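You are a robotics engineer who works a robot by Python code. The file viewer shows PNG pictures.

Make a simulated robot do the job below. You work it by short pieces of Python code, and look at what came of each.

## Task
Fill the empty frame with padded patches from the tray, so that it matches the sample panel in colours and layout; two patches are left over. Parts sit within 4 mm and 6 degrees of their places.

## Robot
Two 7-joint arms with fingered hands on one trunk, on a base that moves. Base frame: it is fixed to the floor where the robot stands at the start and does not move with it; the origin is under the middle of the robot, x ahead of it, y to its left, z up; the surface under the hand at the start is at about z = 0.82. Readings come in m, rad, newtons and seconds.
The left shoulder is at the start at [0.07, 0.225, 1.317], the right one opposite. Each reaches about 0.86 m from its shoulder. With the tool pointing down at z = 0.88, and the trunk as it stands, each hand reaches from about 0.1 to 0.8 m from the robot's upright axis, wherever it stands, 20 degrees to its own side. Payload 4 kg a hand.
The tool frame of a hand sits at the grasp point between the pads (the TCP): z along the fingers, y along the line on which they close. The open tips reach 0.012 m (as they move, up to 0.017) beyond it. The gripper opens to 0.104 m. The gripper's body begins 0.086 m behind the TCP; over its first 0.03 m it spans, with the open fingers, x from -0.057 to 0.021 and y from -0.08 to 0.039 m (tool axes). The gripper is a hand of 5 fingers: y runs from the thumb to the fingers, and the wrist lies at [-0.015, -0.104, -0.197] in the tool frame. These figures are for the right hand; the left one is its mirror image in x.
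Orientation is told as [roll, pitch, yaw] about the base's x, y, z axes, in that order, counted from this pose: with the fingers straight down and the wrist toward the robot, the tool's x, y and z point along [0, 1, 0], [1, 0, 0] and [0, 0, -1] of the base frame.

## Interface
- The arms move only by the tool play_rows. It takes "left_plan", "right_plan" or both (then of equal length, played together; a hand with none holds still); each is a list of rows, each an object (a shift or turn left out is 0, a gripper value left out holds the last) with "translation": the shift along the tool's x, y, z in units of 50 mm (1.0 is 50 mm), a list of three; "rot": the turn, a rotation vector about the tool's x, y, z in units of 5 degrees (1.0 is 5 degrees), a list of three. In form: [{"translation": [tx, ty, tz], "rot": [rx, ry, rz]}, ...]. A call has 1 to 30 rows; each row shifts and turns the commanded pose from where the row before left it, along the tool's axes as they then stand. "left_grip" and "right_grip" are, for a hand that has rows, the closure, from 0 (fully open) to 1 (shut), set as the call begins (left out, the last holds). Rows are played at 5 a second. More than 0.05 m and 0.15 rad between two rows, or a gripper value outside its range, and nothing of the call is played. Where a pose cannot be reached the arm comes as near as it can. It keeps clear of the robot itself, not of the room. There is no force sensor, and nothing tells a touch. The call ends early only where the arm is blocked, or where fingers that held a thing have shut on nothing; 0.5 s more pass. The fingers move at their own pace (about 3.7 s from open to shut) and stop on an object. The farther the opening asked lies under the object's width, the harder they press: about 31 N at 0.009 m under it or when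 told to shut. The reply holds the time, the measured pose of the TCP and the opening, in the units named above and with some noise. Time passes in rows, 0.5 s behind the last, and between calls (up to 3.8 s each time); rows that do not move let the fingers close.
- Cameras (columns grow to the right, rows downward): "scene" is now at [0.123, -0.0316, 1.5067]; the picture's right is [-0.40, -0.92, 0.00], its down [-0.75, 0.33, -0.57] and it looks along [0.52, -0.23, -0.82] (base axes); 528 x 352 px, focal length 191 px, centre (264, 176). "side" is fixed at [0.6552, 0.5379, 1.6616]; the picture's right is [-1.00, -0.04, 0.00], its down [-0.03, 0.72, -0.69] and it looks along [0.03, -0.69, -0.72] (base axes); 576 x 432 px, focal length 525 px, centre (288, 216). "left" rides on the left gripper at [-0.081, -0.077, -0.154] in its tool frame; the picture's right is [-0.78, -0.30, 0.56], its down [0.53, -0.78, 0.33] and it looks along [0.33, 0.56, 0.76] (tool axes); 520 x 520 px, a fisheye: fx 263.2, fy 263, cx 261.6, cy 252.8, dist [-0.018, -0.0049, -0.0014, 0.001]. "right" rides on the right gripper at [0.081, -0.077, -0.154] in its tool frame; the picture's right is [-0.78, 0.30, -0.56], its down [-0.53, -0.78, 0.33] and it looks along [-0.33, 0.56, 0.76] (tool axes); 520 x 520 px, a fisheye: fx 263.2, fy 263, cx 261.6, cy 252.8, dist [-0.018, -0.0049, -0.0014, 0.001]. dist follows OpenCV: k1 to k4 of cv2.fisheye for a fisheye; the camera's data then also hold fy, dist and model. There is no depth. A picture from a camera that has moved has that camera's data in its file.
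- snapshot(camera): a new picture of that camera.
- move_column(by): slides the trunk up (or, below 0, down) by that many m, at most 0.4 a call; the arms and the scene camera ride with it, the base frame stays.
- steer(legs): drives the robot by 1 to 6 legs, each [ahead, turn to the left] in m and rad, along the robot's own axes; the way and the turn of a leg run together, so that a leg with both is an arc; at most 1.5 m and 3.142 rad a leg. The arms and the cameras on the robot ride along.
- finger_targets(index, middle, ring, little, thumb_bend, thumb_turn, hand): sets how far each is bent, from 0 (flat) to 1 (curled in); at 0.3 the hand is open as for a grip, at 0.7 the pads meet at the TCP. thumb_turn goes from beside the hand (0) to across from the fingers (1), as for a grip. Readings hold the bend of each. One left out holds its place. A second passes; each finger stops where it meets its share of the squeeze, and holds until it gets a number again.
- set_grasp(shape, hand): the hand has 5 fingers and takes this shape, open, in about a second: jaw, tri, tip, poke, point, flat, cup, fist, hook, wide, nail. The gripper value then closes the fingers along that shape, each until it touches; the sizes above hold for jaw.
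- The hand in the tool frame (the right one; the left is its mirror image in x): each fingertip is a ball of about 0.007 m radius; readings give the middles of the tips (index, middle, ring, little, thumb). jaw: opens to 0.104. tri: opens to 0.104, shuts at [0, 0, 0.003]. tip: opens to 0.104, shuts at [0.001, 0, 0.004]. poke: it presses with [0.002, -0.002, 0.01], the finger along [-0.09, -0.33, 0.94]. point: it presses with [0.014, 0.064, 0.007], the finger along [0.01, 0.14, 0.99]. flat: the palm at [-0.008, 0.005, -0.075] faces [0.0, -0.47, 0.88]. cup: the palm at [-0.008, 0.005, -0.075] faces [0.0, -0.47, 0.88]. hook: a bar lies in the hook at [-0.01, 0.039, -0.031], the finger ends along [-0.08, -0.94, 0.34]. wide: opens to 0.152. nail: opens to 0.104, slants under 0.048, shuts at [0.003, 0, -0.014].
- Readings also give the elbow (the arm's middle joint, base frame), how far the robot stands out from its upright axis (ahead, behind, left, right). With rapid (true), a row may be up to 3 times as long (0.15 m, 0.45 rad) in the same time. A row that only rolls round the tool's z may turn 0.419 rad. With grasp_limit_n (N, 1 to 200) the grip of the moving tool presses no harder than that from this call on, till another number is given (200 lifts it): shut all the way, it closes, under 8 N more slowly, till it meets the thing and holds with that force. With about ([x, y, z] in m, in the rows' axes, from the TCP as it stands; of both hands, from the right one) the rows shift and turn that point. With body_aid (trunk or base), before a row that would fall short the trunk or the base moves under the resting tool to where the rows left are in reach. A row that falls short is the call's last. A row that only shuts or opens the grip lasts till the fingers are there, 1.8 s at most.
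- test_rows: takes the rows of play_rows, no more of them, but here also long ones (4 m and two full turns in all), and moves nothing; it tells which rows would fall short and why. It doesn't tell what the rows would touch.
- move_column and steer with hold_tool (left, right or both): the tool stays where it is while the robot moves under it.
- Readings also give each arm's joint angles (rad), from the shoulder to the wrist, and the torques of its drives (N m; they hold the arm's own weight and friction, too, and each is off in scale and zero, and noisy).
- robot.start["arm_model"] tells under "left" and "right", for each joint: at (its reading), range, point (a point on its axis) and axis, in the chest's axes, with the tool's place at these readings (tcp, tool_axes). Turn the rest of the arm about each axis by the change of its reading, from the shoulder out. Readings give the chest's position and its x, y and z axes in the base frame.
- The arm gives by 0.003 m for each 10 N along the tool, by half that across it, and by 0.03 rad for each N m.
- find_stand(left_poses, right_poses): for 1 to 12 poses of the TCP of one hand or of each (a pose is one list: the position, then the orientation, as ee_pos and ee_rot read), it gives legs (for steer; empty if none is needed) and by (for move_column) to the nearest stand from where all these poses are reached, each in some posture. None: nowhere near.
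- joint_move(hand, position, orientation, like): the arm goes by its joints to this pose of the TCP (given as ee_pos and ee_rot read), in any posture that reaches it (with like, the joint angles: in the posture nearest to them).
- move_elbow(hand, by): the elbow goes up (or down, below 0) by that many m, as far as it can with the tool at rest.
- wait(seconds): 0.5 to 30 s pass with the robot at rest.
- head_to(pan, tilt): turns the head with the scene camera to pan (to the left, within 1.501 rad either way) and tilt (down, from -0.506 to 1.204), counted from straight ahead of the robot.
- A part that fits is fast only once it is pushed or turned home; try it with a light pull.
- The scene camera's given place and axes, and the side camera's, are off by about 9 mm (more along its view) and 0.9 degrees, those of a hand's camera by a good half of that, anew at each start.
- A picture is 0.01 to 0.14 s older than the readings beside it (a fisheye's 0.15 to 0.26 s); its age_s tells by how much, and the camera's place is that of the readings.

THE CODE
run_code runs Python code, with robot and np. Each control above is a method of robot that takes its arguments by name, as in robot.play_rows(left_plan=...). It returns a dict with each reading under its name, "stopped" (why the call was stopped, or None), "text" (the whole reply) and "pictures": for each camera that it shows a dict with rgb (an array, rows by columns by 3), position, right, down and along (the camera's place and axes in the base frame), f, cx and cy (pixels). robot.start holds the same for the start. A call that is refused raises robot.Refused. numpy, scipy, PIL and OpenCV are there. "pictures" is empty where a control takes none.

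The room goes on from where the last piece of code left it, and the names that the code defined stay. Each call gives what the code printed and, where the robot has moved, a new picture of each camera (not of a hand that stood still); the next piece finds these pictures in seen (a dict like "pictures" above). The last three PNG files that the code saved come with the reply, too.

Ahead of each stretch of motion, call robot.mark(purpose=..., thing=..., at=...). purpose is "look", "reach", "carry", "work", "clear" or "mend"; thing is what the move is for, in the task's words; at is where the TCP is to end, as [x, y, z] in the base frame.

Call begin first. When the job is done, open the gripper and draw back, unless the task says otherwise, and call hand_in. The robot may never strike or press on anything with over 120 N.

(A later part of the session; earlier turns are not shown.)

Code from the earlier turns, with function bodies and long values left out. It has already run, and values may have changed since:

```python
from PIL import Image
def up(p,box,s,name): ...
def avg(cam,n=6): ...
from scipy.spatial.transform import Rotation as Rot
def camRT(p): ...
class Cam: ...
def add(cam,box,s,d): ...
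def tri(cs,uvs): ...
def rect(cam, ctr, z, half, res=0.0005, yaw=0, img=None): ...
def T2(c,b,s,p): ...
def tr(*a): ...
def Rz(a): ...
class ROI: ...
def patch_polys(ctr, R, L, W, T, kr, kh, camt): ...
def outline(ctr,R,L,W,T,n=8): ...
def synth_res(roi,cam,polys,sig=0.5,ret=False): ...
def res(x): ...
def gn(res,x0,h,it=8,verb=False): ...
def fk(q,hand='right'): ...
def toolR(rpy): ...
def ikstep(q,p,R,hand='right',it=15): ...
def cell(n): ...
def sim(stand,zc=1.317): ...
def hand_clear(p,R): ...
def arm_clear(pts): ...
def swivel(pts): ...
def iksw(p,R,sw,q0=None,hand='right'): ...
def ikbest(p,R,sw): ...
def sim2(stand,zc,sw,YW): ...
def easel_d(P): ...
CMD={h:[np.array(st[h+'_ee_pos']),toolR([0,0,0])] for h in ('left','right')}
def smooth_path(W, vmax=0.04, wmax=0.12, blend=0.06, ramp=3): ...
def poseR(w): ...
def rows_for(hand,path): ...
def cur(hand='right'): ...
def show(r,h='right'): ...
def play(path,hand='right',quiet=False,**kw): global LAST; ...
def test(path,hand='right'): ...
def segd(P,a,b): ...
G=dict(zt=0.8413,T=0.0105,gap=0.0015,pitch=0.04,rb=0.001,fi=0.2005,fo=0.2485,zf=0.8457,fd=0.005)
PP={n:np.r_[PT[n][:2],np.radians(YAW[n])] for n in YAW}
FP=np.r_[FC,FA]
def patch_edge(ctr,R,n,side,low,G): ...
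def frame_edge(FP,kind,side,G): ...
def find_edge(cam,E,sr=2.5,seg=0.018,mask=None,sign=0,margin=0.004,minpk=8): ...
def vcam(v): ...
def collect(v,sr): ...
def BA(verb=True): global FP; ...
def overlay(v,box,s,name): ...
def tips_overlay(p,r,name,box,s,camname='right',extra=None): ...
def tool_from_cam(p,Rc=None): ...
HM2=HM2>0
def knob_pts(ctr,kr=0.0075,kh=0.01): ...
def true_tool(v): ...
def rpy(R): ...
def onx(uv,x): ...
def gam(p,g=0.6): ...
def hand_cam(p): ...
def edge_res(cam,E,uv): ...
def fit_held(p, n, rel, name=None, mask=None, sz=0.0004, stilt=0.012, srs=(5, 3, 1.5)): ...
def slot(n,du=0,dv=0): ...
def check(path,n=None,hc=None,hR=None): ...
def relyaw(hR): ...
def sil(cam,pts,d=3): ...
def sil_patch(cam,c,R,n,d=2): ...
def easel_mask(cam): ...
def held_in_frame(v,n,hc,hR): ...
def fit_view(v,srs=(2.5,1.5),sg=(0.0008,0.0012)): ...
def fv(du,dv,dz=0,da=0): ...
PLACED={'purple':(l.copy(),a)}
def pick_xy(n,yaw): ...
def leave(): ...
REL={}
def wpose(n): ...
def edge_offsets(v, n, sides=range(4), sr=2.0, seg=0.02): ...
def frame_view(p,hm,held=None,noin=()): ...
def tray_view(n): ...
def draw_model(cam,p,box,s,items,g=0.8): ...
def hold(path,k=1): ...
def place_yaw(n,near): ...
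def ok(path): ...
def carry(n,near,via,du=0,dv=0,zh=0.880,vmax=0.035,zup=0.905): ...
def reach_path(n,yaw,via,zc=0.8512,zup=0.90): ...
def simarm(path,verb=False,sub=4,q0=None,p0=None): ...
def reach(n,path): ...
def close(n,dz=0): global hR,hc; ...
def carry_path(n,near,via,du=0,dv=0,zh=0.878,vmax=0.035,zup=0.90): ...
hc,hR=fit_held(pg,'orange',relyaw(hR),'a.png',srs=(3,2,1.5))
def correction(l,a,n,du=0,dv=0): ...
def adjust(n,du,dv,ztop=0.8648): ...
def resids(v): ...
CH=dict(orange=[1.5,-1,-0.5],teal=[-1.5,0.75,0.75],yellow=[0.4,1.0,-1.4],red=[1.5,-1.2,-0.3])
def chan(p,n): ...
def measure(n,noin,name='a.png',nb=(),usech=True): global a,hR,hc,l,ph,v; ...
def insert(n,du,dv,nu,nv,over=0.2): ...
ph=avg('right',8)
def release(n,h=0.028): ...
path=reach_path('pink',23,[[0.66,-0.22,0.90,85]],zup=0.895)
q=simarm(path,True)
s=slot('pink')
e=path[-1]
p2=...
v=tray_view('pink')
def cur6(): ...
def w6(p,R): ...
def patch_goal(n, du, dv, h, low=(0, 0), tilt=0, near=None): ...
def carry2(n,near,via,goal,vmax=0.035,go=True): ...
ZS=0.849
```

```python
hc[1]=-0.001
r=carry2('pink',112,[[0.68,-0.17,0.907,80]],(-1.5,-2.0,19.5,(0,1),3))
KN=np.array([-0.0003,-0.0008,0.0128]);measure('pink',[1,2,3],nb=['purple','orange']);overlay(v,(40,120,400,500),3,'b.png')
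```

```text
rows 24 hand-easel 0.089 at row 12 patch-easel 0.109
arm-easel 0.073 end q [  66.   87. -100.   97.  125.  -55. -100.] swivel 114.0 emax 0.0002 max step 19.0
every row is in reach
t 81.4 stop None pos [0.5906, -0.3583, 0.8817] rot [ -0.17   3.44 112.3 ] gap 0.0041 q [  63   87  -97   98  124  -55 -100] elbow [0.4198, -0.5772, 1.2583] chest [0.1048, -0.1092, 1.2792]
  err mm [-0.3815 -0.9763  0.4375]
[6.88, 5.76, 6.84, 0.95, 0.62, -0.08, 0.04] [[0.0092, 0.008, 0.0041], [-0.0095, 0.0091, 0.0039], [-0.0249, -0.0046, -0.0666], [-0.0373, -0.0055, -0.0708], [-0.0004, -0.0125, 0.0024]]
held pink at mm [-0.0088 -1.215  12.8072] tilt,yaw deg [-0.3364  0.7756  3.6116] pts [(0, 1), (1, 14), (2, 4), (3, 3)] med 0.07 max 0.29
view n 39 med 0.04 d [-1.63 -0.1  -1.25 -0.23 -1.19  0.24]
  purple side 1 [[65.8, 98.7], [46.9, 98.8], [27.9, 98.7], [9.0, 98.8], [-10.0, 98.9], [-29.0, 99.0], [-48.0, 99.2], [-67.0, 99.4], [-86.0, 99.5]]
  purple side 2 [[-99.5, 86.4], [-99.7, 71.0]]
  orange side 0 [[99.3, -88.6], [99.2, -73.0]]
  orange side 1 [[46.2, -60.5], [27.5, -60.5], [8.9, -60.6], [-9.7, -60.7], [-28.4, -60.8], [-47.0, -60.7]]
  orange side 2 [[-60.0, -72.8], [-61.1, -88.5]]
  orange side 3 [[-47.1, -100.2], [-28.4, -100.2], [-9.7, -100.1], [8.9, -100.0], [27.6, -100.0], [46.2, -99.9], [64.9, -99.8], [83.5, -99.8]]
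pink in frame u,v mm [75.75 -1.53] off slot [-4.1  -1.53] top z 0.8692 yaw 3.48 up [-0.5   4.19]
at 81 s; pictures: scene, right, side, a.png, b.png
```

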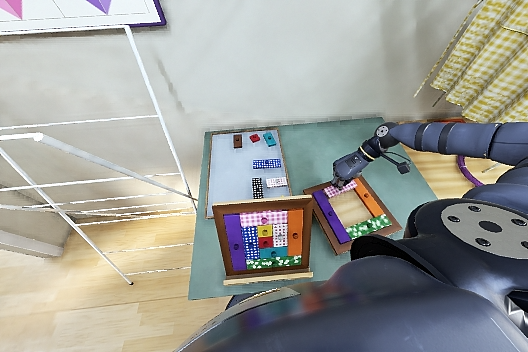

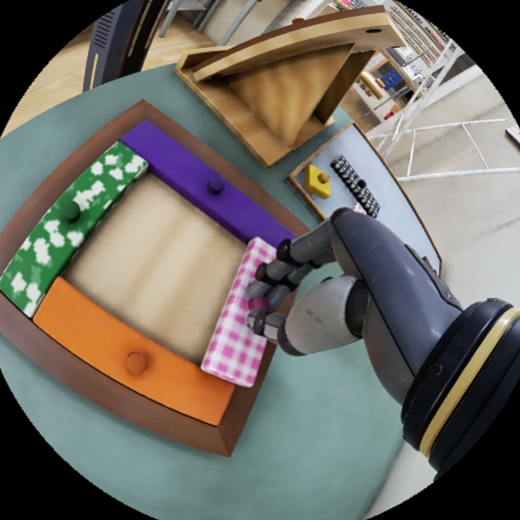

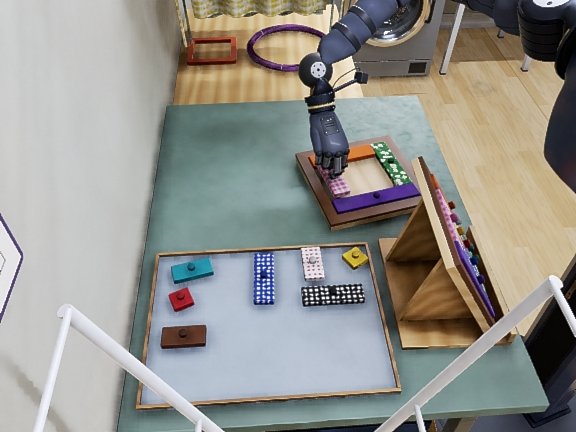

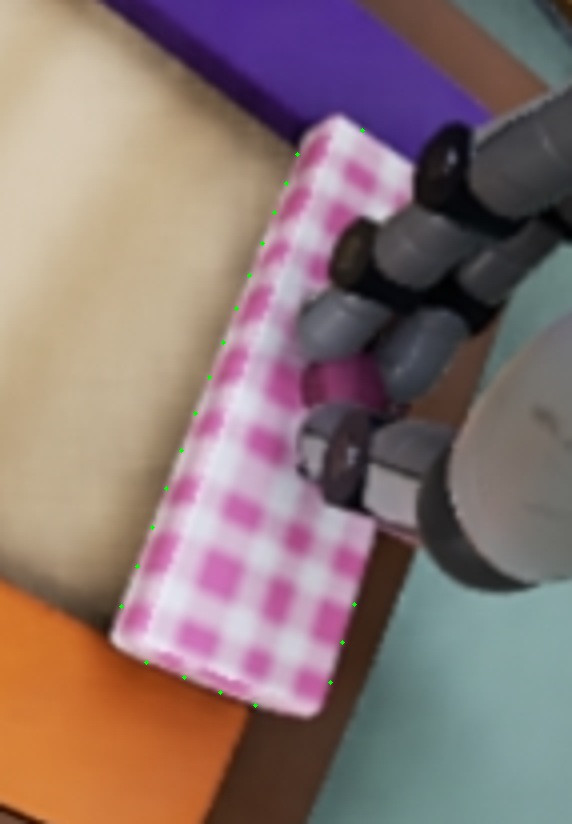

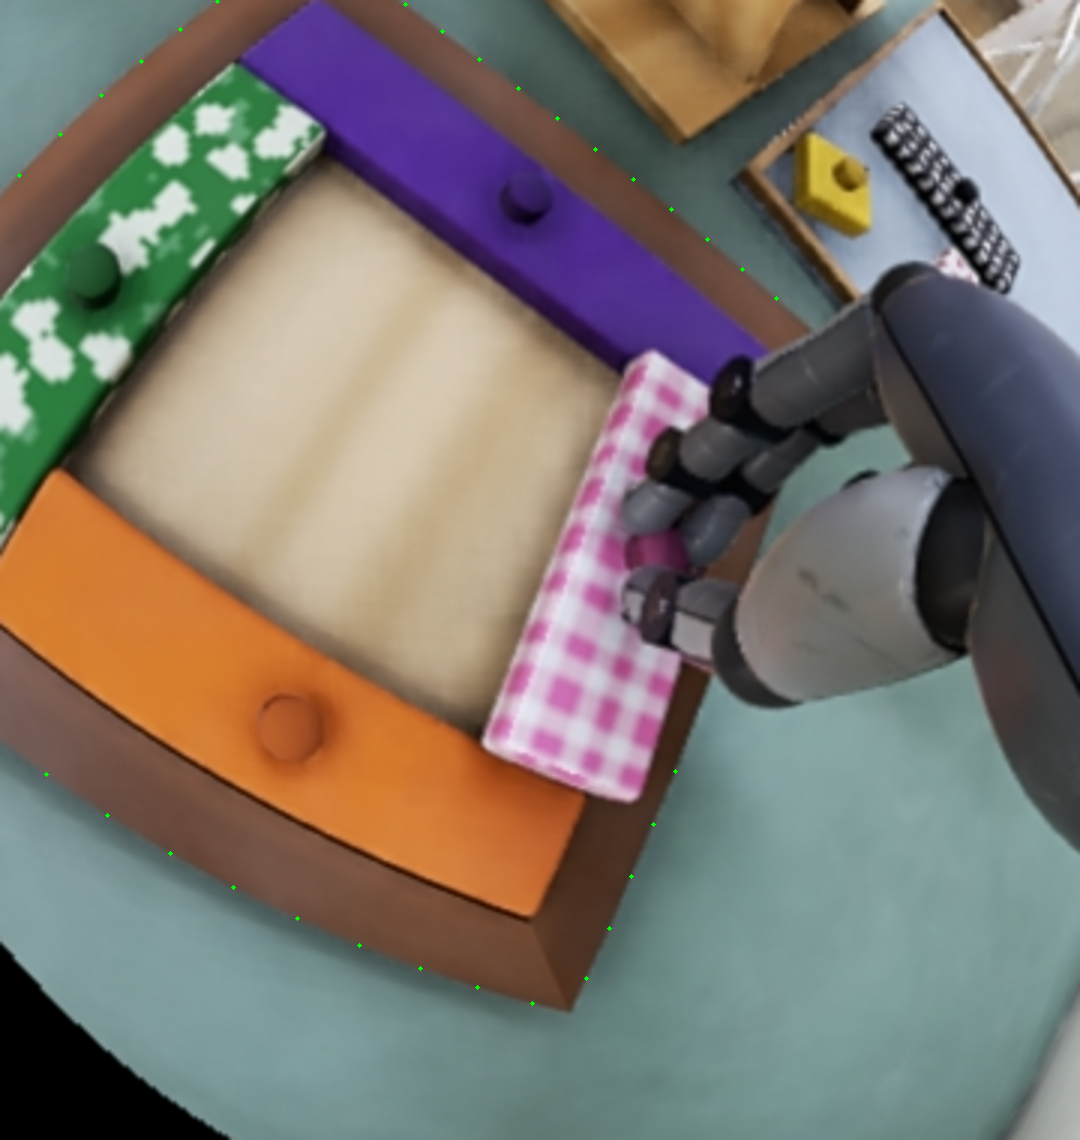

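```python
hc,hR=fit_held(ph,'pink',relyaw(hR),srs=(1.5,1.5),stilt=0.006);l,a=held_in_frame(v,'pink',hc,hR)
def steps(n,seq):
    tp,tR=true_tool(v);p,R=CMD['right'];near=np.degrees(cur()[3]);dR=R@tR.T;path=[]
    for s_ in seq:
        gp,gR=patch_goal(n,*s_,near=near);path.append(w6(p+gp-tp,dR@gR))
    r=play(path);print(r['right_joint torques'],r['right_fingertips']);return r
Lw=(0,1)
r=steps('pink',[(-2,-2.3,18,Lw,3.5),(-2,-2.3,15,Lw,3.5),(-2,-2.3,12,Lw,3.5),(-2,-0.3,11.8,Lw,3.5),(-2,1.2,11.7,Lw,3.5),(-2,1.2,11.7,Lw,3.5),(-2,1.2,11.7,Lw,3.5)])
measure('pink',[1,2,3],nb=['purple'])
```

```text
held pink at mm [-0.0141 -1.2734 12.7554] tilt,yaw deg [-0.0897  0.2045  0.2315] pts [(0, 1), (1, 14), (2, 4), (3, 3)] med 0.08 max 0.71
pink in frame u,v mm [75.76 -1.58] off slot [-4.09 -1.58] top z 0.8693 yaw 3.71 up [-0.25  3.63]
t 82.9 stop None pos [0.5927, -0.353, 0.8734] rot [ -0.06   3.5  108.69] gap 0.0041 q [ 62  87 -97  98 125 -52 -97] elbow [0.4188, -0.5721, 1.2572] chest [0.1049, -0.1094, 1.2792]
  err mm [0.8477 0.1964 0.7181]
[6.28, 5.44, 6.44, 1.67, 0.9, -0.24, 0.02] [[0.0077, 0.008, 0.0042], [-0.0087, 0.0092, 0.0024], [-0.0249, -0.0046, -0.0666], [-0.0373, -0.0055, -0.0708], [-0.0004, -0.0125, 0.0024]]
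held pink at mm [-0.1655 -1.4942 12.8178] tilt,yaw deg [-0.2885  0.7182 -0.0285] pts [(0, 1), (1, 14), (2, 4), (3, 3)] med 0.05 max 0.28
view n 37 med 0.03 d [-1.04 -0.07 -0.48 -0.07 -0.84 -0.08]
  purple side 1 [[85.0, 99.7], [66.0, 99.6], [47.0, 99.5], [28.0, 99.6], [9.0, 99.5], [-10.0, 99.4], [-29.0, 99.5], [-48.0, 99.5], [-67.0, 99.5], [-86.0, 99.5]]
  purple side 2 [[-99.8, 86.5], [-99.8, 71.0]]
pink in frame u,v mm [78.12  0.64] off slot [-1.73  0.64] top z 0.8605 yaw 0.07 up [-0.23  4.19]
at 83 s; pictures: scene, right, side, a.png
```

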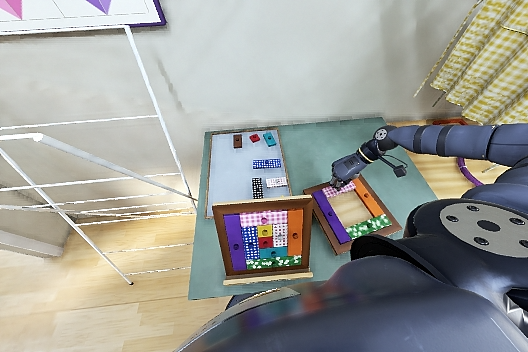

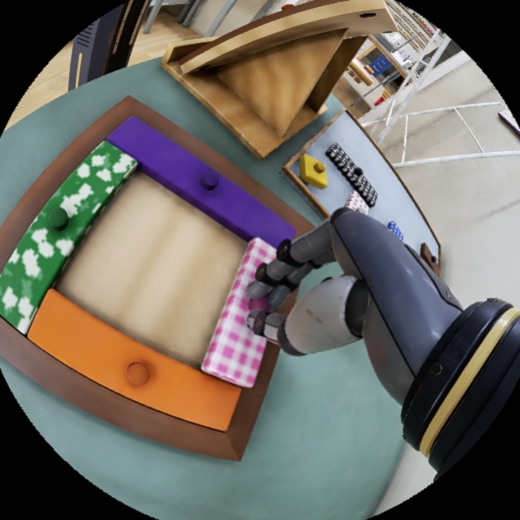

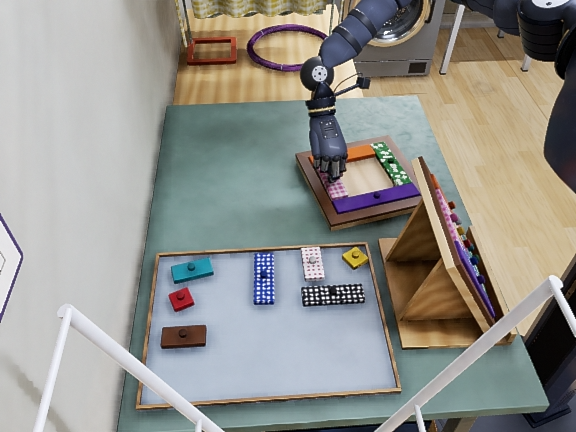

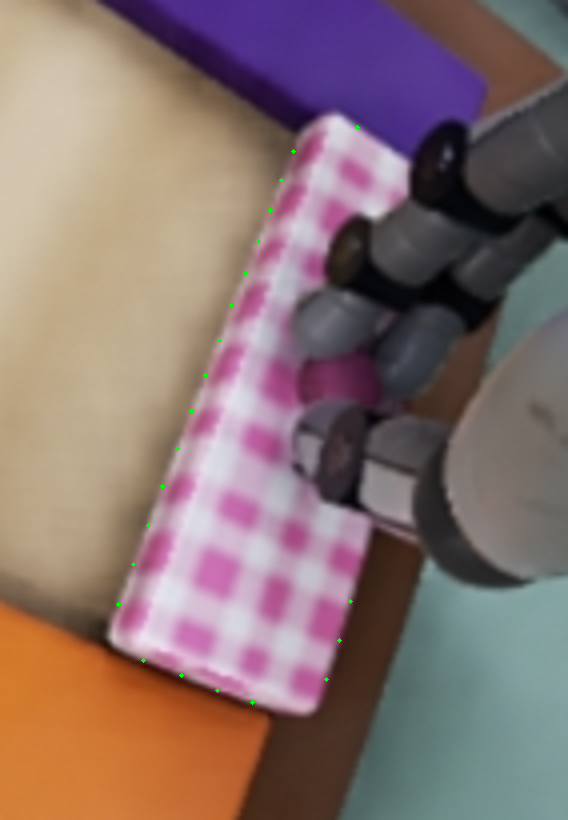

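```python
hc,hR=fit_held(ph,'pink',relyaw(hR),srs=(1.5,1.5),stilt=0.007);l,a=held_in_frame(v,'pink',hc,hR)
r=steps('pink',[(-1.7,-0.1,8.5,Lw,3),(-1.7,0.1,4.5,Lw,1),(1.2,-0.2,2.8,Lw,0),(1.4,-0.2,1.2,Lw,0),(1.2,-0.2,-0.2,Lw,0),(1.2,-0.2,-0.2,Lw,0)])
measure('pink',[0,1,2,3]);ps=avg('side',6);up(gam(ps,0.8),(290,125,430,235),7,'c.png')
```

```text
held pink at mm [-0.1705 -1.5417 12.7728] tilt,yaw deg [-0.118   0.2739  0.1808] pts [(0, 1), (1, 14), (2, 4), (3, 3)] med 0.07 max 0.6
pink in frame u,v mm [78.12  0.6 ] off slot [-1.72  0.6 ] top z 0.8605 yaw 0.25 up [-0.06  3.75]
t 84.2 stop None pos [0.5952, -0.3549, 0.8628] rot [  0.06  -0.52 108.63] gap 0.0039 q [  59   85  -98   93  133  -52 -105] elbow [0.4279, -0.5701, 1.2492] chest [0.1035, -0.1093, 1.2783]
  err mm [ 0.0256 -1.1764  1.7337]
[6.56, 5.0, 6.05, 1.85, 0.85, 0.14, 0.01] [[0.0075, 0.0069, 0.0039], [-0.0091, 0.0076, 0.0032], [-0.0249, -0.0046, -0.0666], [-0.0373, -0.0055, -0.0708], [-0.0012, -0.0134, 0.0031]]
held pink at mm [-0.0327 -0.508  13.0473] tilt,yaw deg [ 0.1707  0.0601 -0.2006] pts [(0, 1), (1, 14), (2, 4), (3, 3)] med 0.13 max 0.92
view n 36 med 0.04 d [-1.86 -0.95 -0.65  0.07 -1.41  0.45]
pink in frame u,v mm [79.9   1.31] off slot [0.05 1.31] top z 0.8504 yaw 0.01 up [ 0.35 -0.55]
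at 84 s; pictures: scene, right, side, a.png, c.png
```

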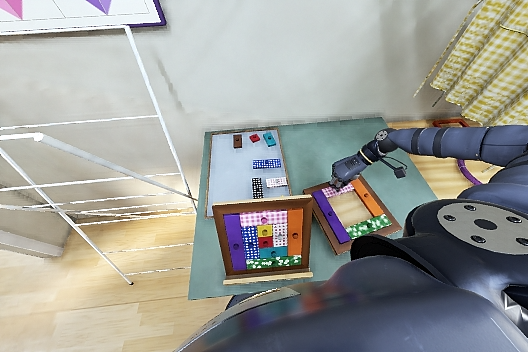

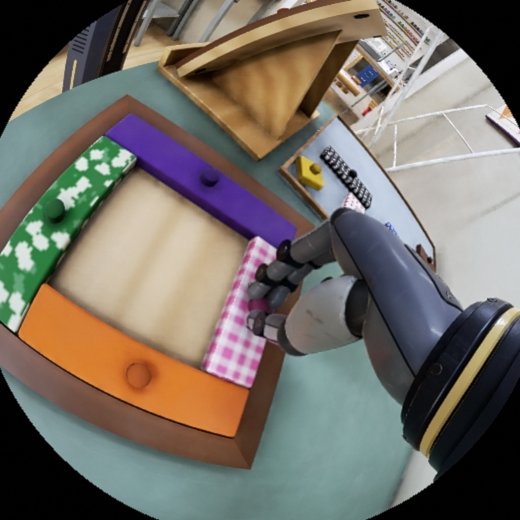

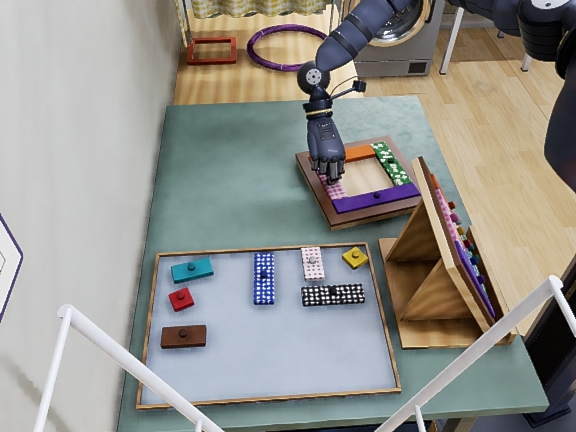

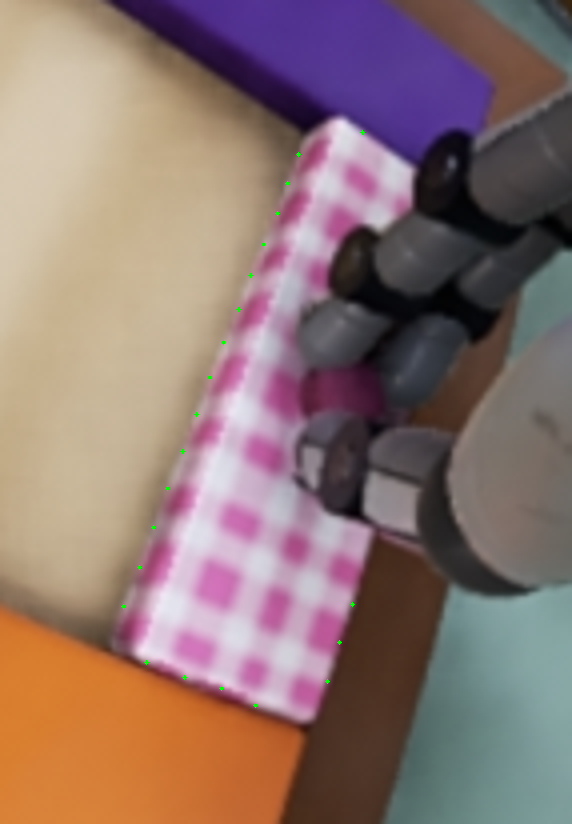

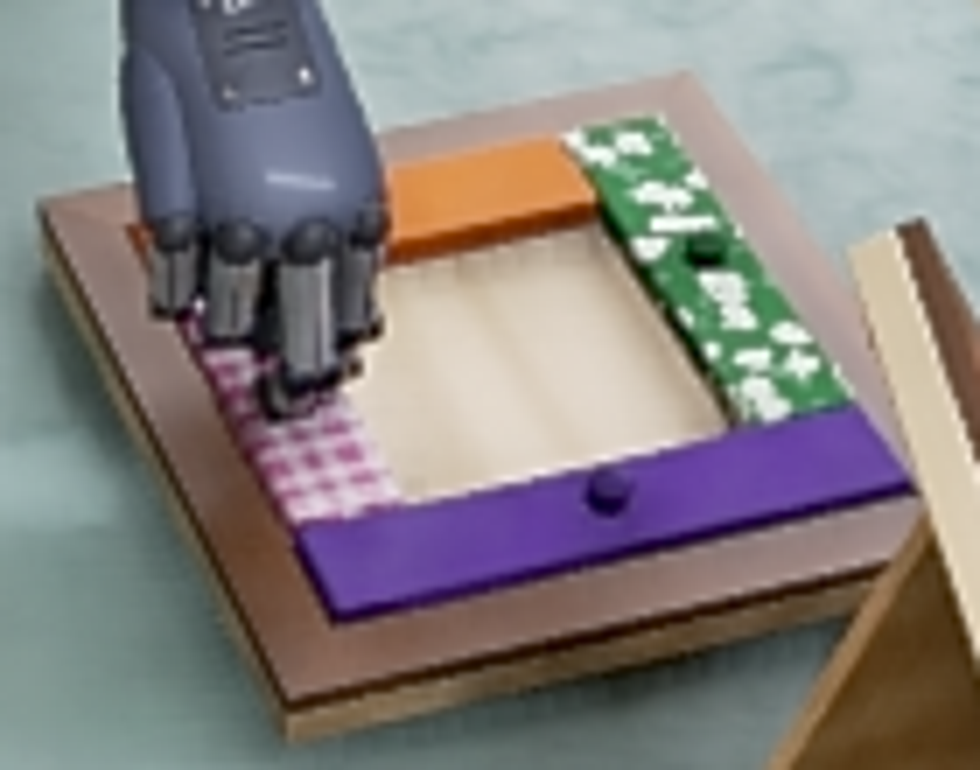

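```python
PLACED['pink']=(np.array([0.0802,0.0005,ZS]),0.0);PLACED['orange']=(np.array([0.0192,-0.0803,ZS]),0.0)
release('pink');v=frame_view(REL['pink'],HM2,noin=[0,1,2,3]);edge_offsets(v,'pink',seg=0.012)
def show_placed(v,box,s,name='a.png'): Image.fromarray(draw_model(vcam(v),v['p'],box,s,[(n,*wpose(n)) for n in PLACED])).save(name)
show_placed(v,(90,150,330,460),4)
path=reach_path('blue',98,[],zup=0.895);check(path);q=simarm(path);ok(path)
s=slot('blue');e=path[-1];p2=smooth_path([e,e+[0,0,0.05,0],[0.63,-0.27,0.905,np.radians(55)],[s[0],s[1],0.90,np.radians(24)],[s[0],s[1],0.86,np.radians(24)]]);check(p2);simarm(p2,q0=q,p0=e)
```

```text
t 86.1 stop None pos [0.5936, -0.3532, 0.8922] rot [ -0.17   0.06 108.63] gap 0.0271 q [  62   88  -95   97  129  -55 -100] elbow [0.4156, -0.5755, 1.2607] chest [0.1047, -0.1091, 1.2777]
  err mm [-1.5744  0.5236  0.1337]
view n 37 med 0.03 d [-0.85  0.38 -0.76 -0.77 -0.21  0.39]
  pink side 0 [[69.3, 60.0]]
  pink side 3 [[99.7, -49.1], [99.7, -36.8], [99.4, 12.1], [99.3, 24.4]]
rows 13 hand-easel 0.113 at row 1
arm-easel 0.148 end q [ 67.  43. -93.  67. 120. -46. -71.] swivel 98.0 emax 0.0001 max step 6.0
every row is in reach
rows 16 hand-easel 0.050 at row 10
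arm-easel 0.131 end q [  88.  106. -146.  133.   -7.  -33.   83.] swivel 127.0 emax 0.0002 max step 18.0
at 86 s; pictures: scene, right, side, a.png
```

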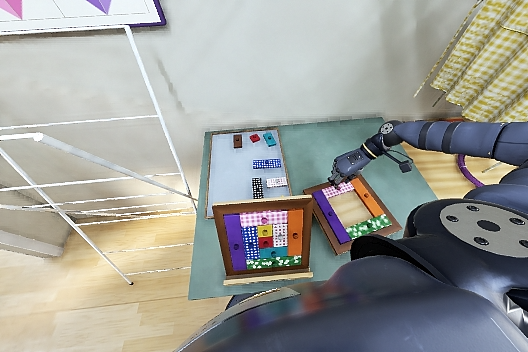

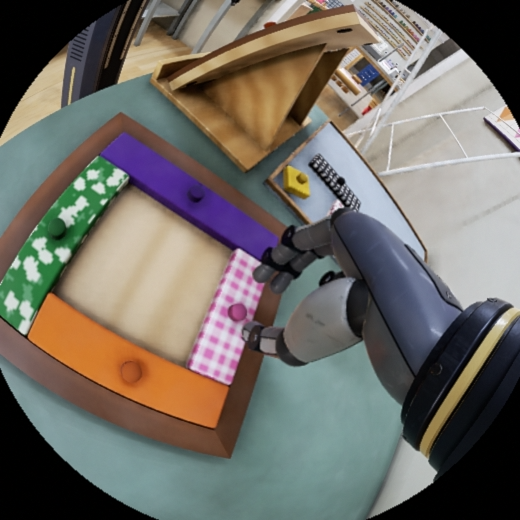

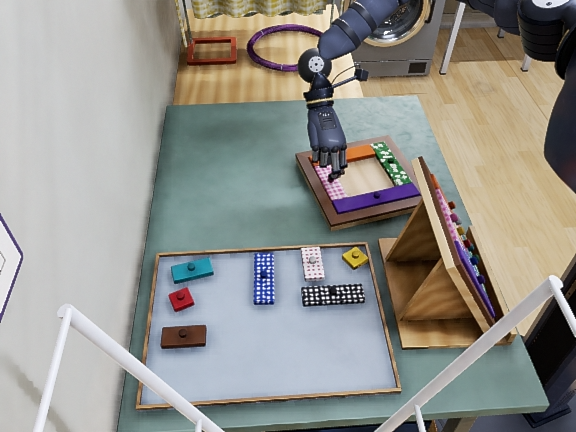

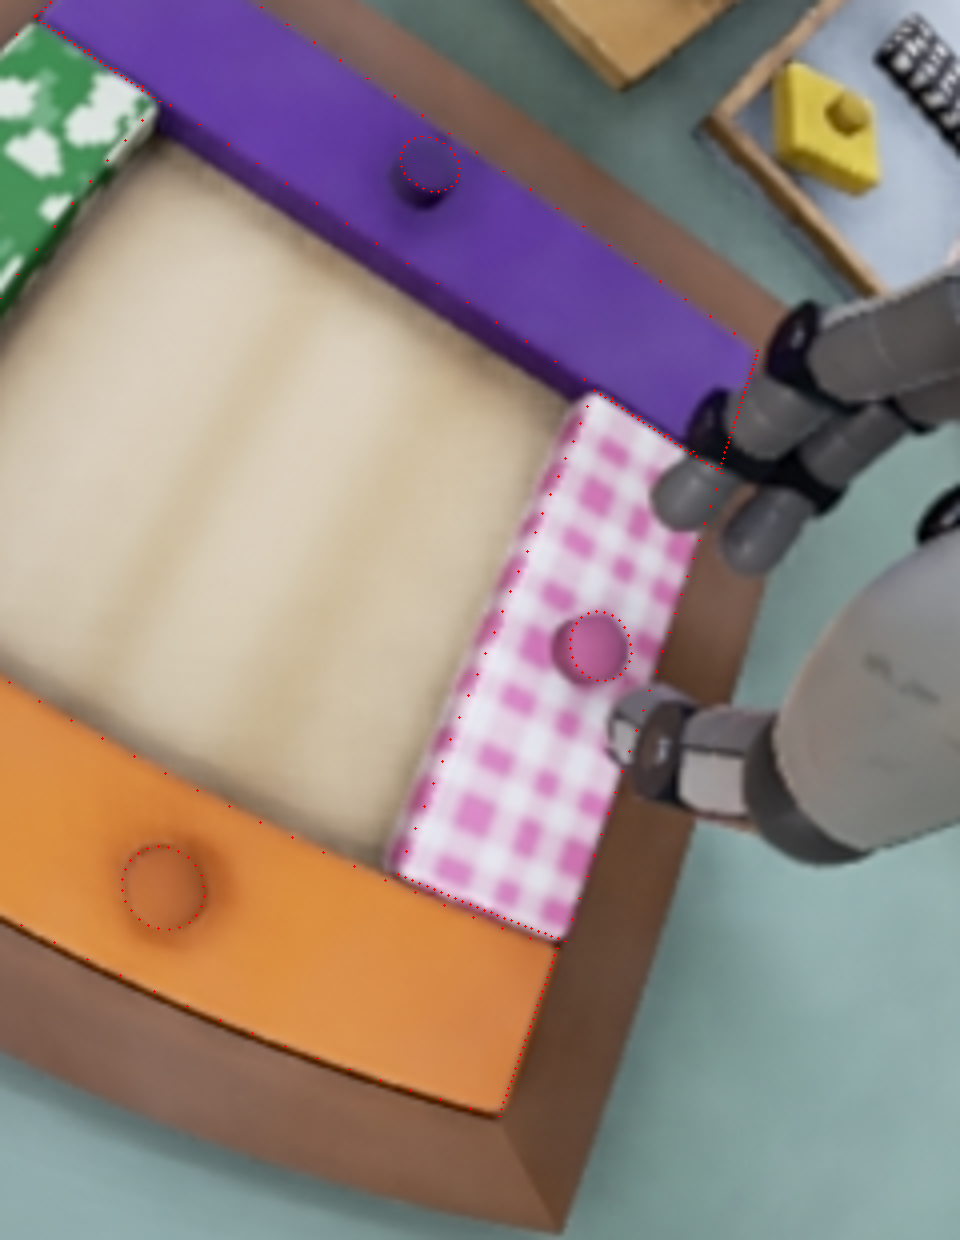

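```python
def grab(n,path):
    r=reach(n,path);v=tray_view(n);tp,tR=true_tool(v);k=tR.T@(np.r_[PP[n][:2],G['zt']]-tp)
    assert np.hypot(k[0],k[1])<0.0025 and r['right_ee_pos'][2]<0.8535 and not r['stopped']
    Image.open('a.png').save('c.png');dz=min(0,0.8523-r['right_ee_pos'][2])
    r=close(n,dz);up(gam(avg('right',3),0.7),(225,245,325,365),6,'b.png');return r
r=grab('blue',path)
carry2('blue',24,[[0.63,-0.27,0.905,55]],(-2.3,-1.8,19.5,(1,0),3),go=False)
```

```text
every row is in reach
t 89.0 stop None pos [0.7278, -0.082, 0.8529] rot [ 0.11  0.06 98.03] gap 0.0271 q [ 69  43 -98  67 123 -45 -72] elbow [0.5596, -0.3835, 1.184] chest [0.1045, -0.1093, 1.2761]
  err mm [0.9601 1.6772 1.7   ]
[15.21, 1.48, 7.03, 0.74, 0.47, 0.44, 0.01]
view n 39 med 0.15 d [ 0.82 -0.92 -2.91  0.07 -0.22 -1.23]
knob in tool [-0.3734 -0.4741 16.9758] tool yaw [ 0.0224  0.0263 98.0819]
t 91.5 stop None pos [0.7268, -0.0831, 0.8527] rot [ 0.    0.17 98.03] gap 0.0072 q [ 69  43 -98  67 123 -45 -72] elbow [0.5611, -0.3822, 1.1857] chest [0.1044, -0.1094, 1.276]
  err mm [-0.0399  0.5772  2.1   ]
[[0.0083, 0.0087, 0.0041], [-0.008, 0.0097, 0.0041], [-0.0246, -0.0048, -0.0648], [-0.0374, -0.0061, -0.0699], [-0.0003, -0.0103, 0.0029]] [14.78, 1.56, 6.83, 1.12, 0.64, 0.19, 0.01]
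held blue at mm [-0.8824  1.29   12.8996] tilt,yaw deg [ 0.2046 -0.3891  0.0522] pts [(1, 14), (2, 4), (3, 3)] med 0.1 max 0.61
rows 20 hand-easel 0.048 at row 12 patch-easel 0.112
arm-easel 0.130 end q [  87.  110. -138.  136.   11.  -35.   67.] swivel 120.0 emax 0.0001 max step 17.0
every row is in reach
at 92 s; pictures: scene, right, side, c.png, a.png, b.png
```

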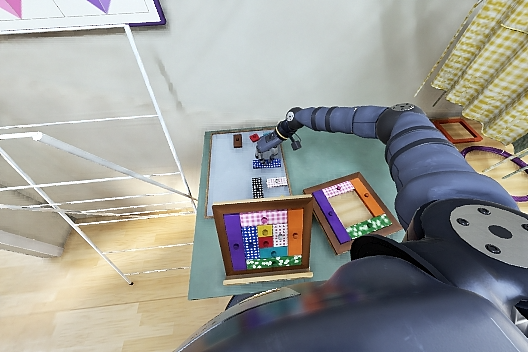

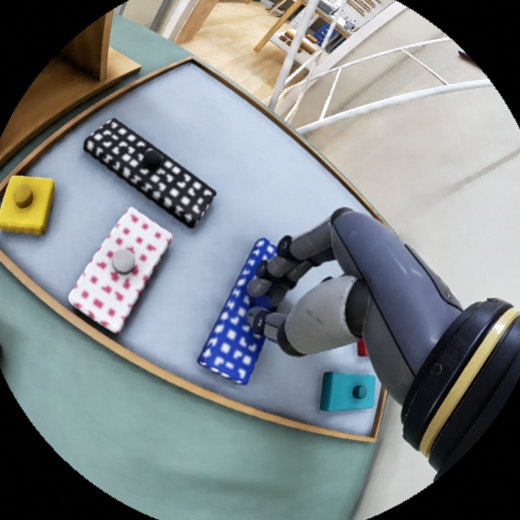

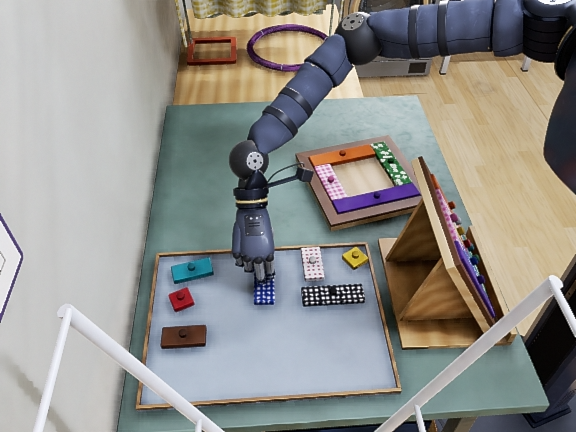

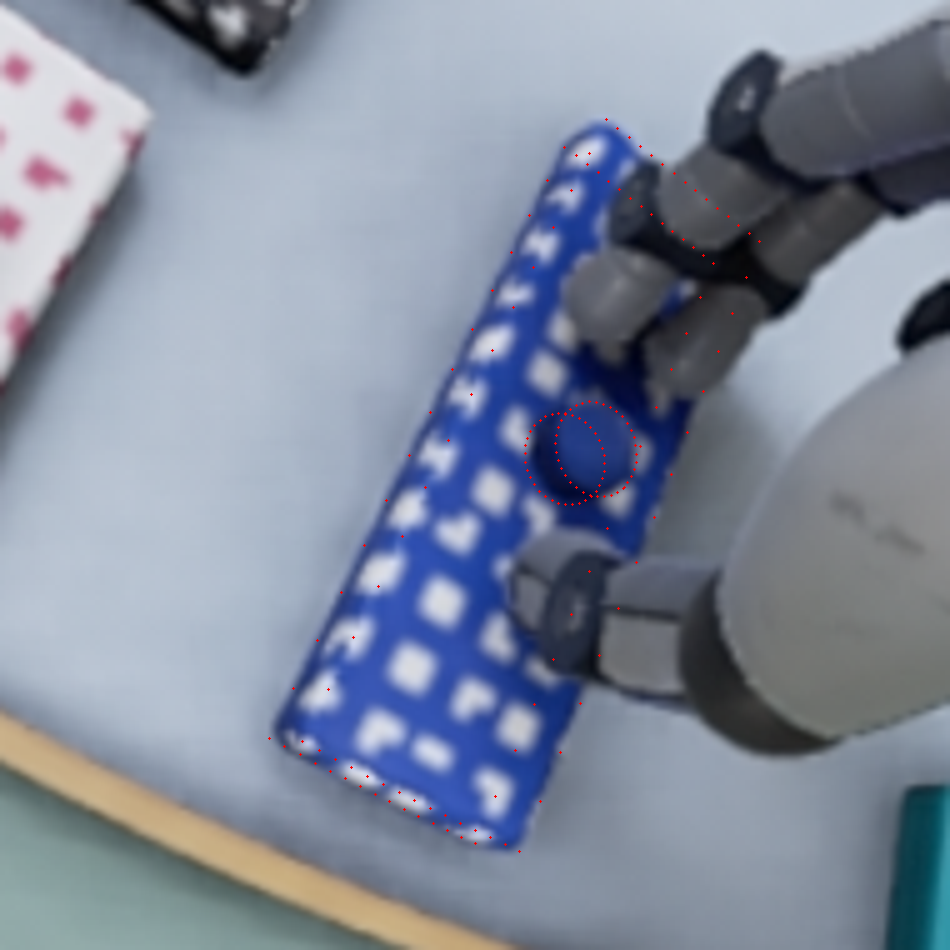

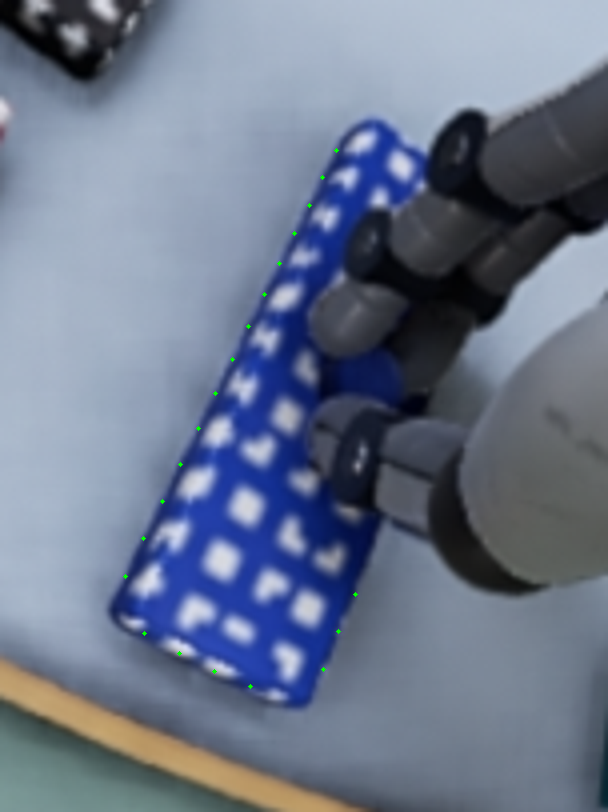

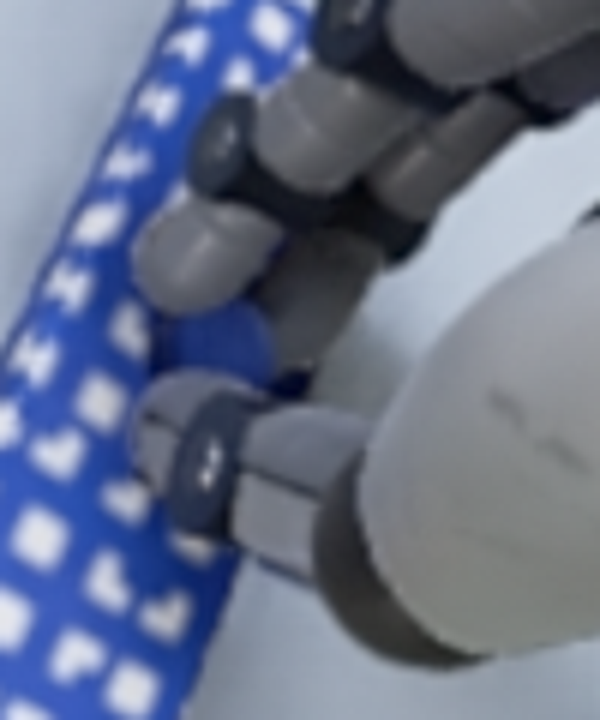

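```python
r=carry2('blue',24,[[0.63,-0.27,0.905,55]],(-2.3,-2.3,19.5,(1,0),3))
KN=np.array([-0.0003,0.0003,0.0128]);ALL=[0,1,2,3];measure('blue',ALL,nb=['pink','green']);show_placed(v,(90,160,400,480),3,'b.png')
```

```text
rows 20 hand-easel 0.048 at row 12 patch-easel 0.112
arm-easel 0.131 end q [  87.  110. -138.  136.   11.  -35.   66.] swivel 120.0 emax 0.0001 max step 17.0
every row is in reach
t 95.6 stop None pos [0.5018, -0.3484, 0.8812] rot [ 0.11  3.44 23.72] gap 0.0065 q [  77  107 -131  136    6  -34   74] elbow [0.3132, -0.6117, 1.2834] chest [0.1045, -0.1091, 1.278]
  err mm [-1.4056  0.2843 -0.2348]
[1.47, 1.74, 4.87, 3.25, -0.17, 0.23, -0.06] [[0.0082, 0.0086, 0.0028], [-0.0092, 0.0099, 0.0051], [-0.0254, -0.0037, -0.0642], [-0.0375, -0.0053, -0.0695], [-0.0003, -0.0103, 0.0029]]
held blue at mm [-2.5215  0.7738 12.6756] tilt,yaw deg [-0.089   0.0026 -3.2903] pts [(1, 14), (2, 4)] med 0.1 max 1.37
view n 43 med 0.04 d [ 0.21 -0.36  0.46 -0.28  0.62  0.59]
  pink side 3 [[99.6, 47.2]]
  green side 1 [[-100.1, 47.6], [-100.0, 28.9], [-100.1, 10.3], [-100.1, -8.4], [-100.3, -27.0], [-100.0, -45.7], [-99.7, -64.2], [-100.6, -83.1]]
  green side 2 [[-88.3, -97.9], [-72.8, -98.9]]
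  green side 3 [[-61.2, -83.0], [-60.3, -64.3], [-61.4, -45.7], [-61.1, -27.0], [-60.2, -8.4]]
blue in frame u,v mm [-3.82 37.05] off slot [-3.82 -2.88] top z 0.8692 yaw -3.11 up [3.45 0.15]
at 96 s; pictures: scene, right, side, a.png, b.png
```

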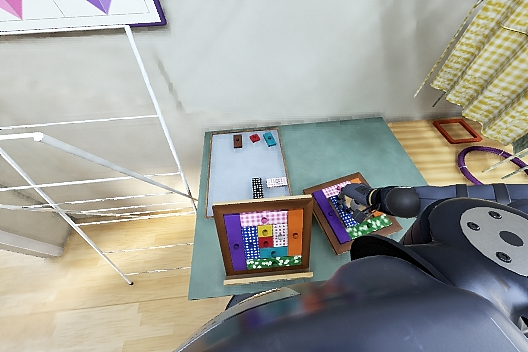

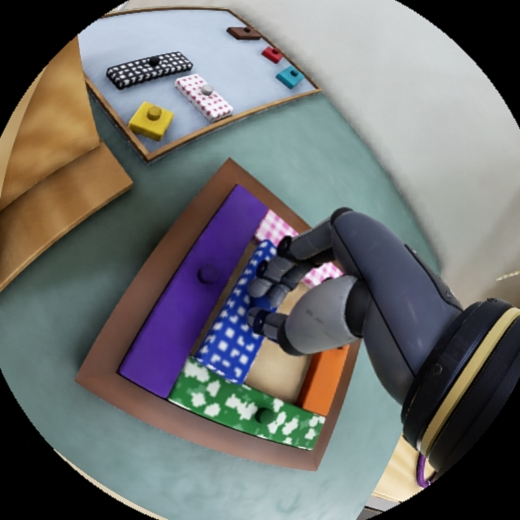

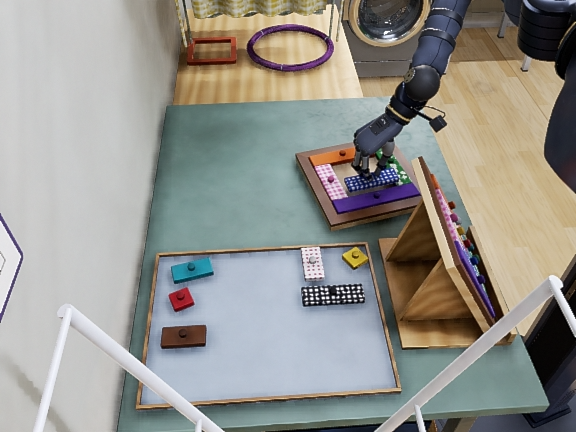

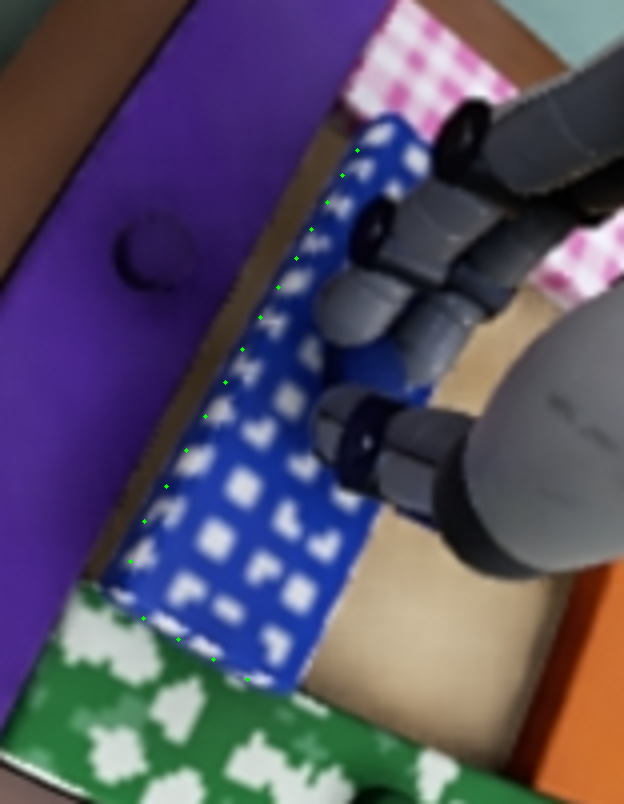

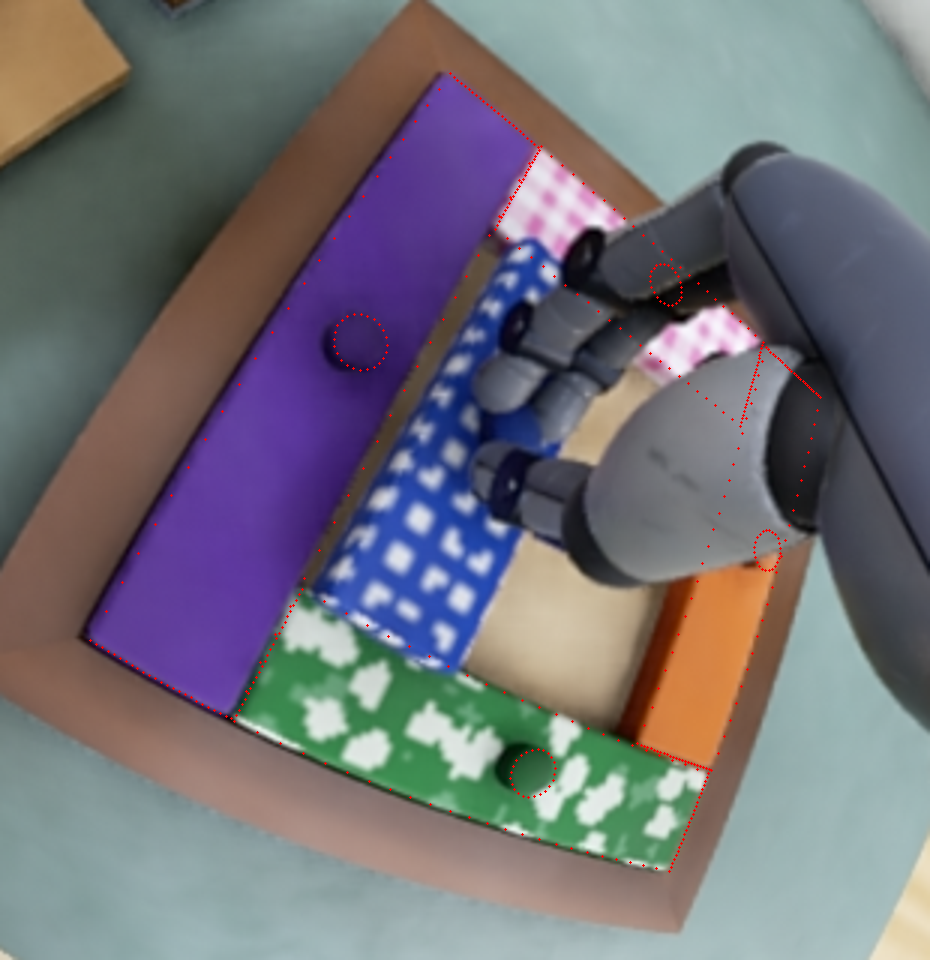

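```python
CH['blue']=None
def chan(p,n):
    if n not in CH: return p
    f=p['rgbf']
    if n=='blue': g=np.clip((f[...,2]-f[...,:2].max(2))/(f.max(2)+20)*255,-50,25)*2
    else: g=f@np.array(CH[n],np.float32)
    q=dict(p);q['rgbf']=np.repeat(g[...,None],3,2).astype(np.float32)/1.7;return q
hc,hR=fit_held(chan(ph,'blue'),'blue',relyaw(hR),'a.png',srs=(3,2,1.5),stilt=0.007);l,a=held_in_frame(v,'blue',hc,hR)
Image.fromarray(draw_model(hand_cam(ph),ph,(180,225,300,400),6,[('blue',hc,hR)])).save('b.png')
```

```text
held blue at mm [ 0.2716 -0.4076 12.7047] tilt,yaw deg [-0.0446  0.1007 -0.1261] pts [(1, 14), (2, 4), (3, 4)] med 0.08 max 1.34
blue in frame u,v mm [-5.18 39.76] off slot [-5.18 -0.17] top z 0.8692 yaw -3.23 up [3.55 0.1 ]
at 96 s; pictures: a.png, b.png
```

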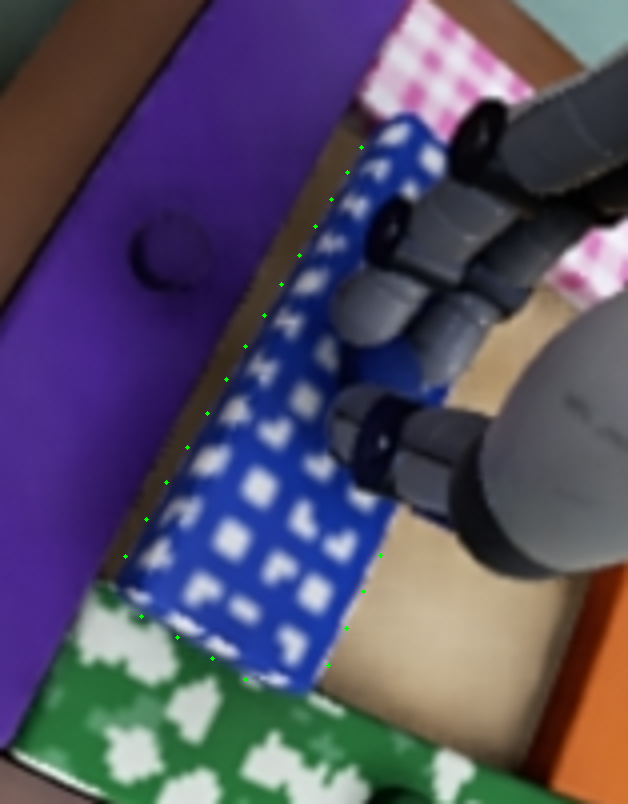

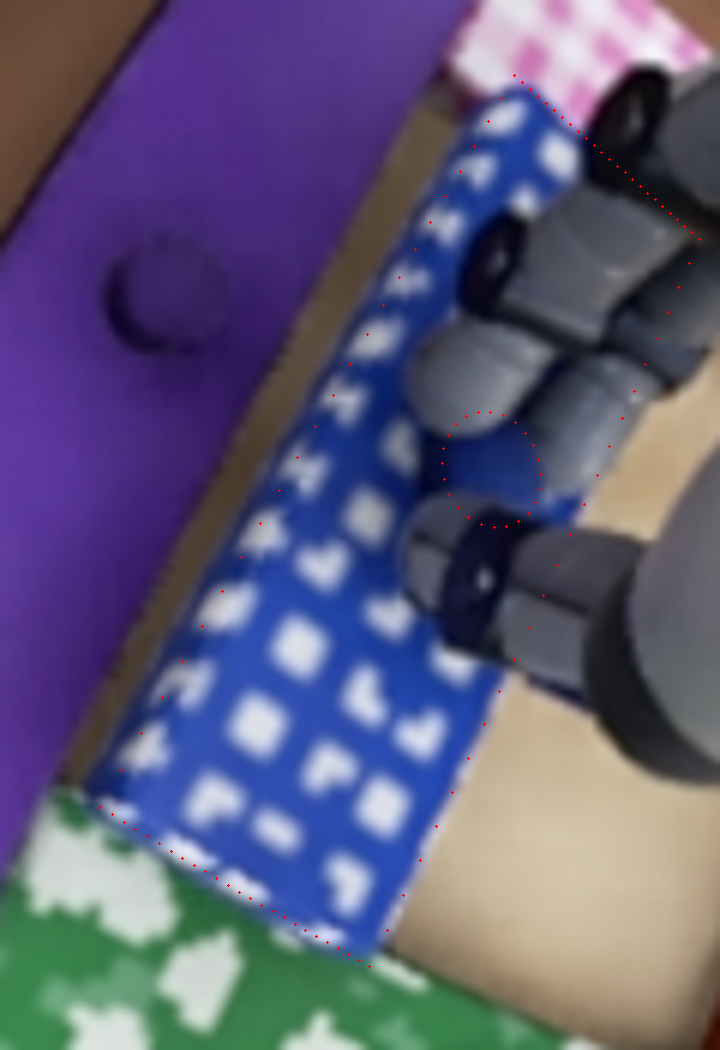

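```python
hc=np.array([-0.0001,0.0,0.0127]);Lw=(1,0)
r=steps('blue',[(-2.5,-2,18,Lw,3.5),(-2.3,-2,15,Lw,3.5),(-2.3,-2,12,Lw,3.5),(-0.3,-2,11.8,Lw,3.5),(1.2,-2,11.6,Lw,3.5),(1.2,-2,8.5,Lw,3),(1.0,-2,4.5,Lw,1),(0.6,1.0,2.8,Lw,0),(0.6,1.3,1.2,Lw,0),(0.6,1.1,-0.2,Lw,0),(0.6,1.1,-0.2,Lw,0),(0.6,1.1,-0.2,Lw,0)])
measure('blue',ALL);PLACED['blue']=(np.array([0.0003,0.0404,ZS]),0.0);show_placed(v,(140,190,340,430),5,'b.png');ps=avg('side',6);up(gam(ps,0.8),(290,125,430,235),7,'c.png')
```

```text
t 98.1 stop None pos [0.5068, -0.3449, 0.8633] rot [-0.11 -0.23 26.7 ] gap 0.0076 q [  67  101 -129  133  -15  -32   93] elbow [0.3445, -0.6072, 1.2857] chest [0.1045, -0.1085, 1.2776]
  err mm [-0.1466  0.7411  2.2489]
[2.06, 3.34, 5.12, 2.87, -0.34, -0.02, -0.02] [[0.0087, 0.0081, 0.0033], [-0.0092, 0.0093, 0.0046], [-0.0254, -0.0037, -0.0642], [-0.0375, -0.0053, -0.0695], [-0.0015, -0.0133, 0.0035]]
held blue at mm [-1.2012  0.757  12.7885] tilt,yaw deg [-0.0346 -0.1657 -1.0877] pts [(1, 6), (2, 4), (3, 3)] med 0.17 max 1.03
held blue at mm [-1.0618 -0.699  12.7356] tilt,yaw deg [-0.0911 -0.0182  1.4947] pts [(2, 4), (3, 4)] med 0.13 max 0.23
view n 41 med 0.05 d [ 0.04  0.54 -0.27 -0.06  0.06  0.24]
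blue in frame u,v mm [ 0.18 40.39] off slot [0.18 0.46] top z 0.8502 yaw 0.18 up [-0.29  0.25]
at 98 s; pictures: scene, right, side, a.png, b.png, c.png
```

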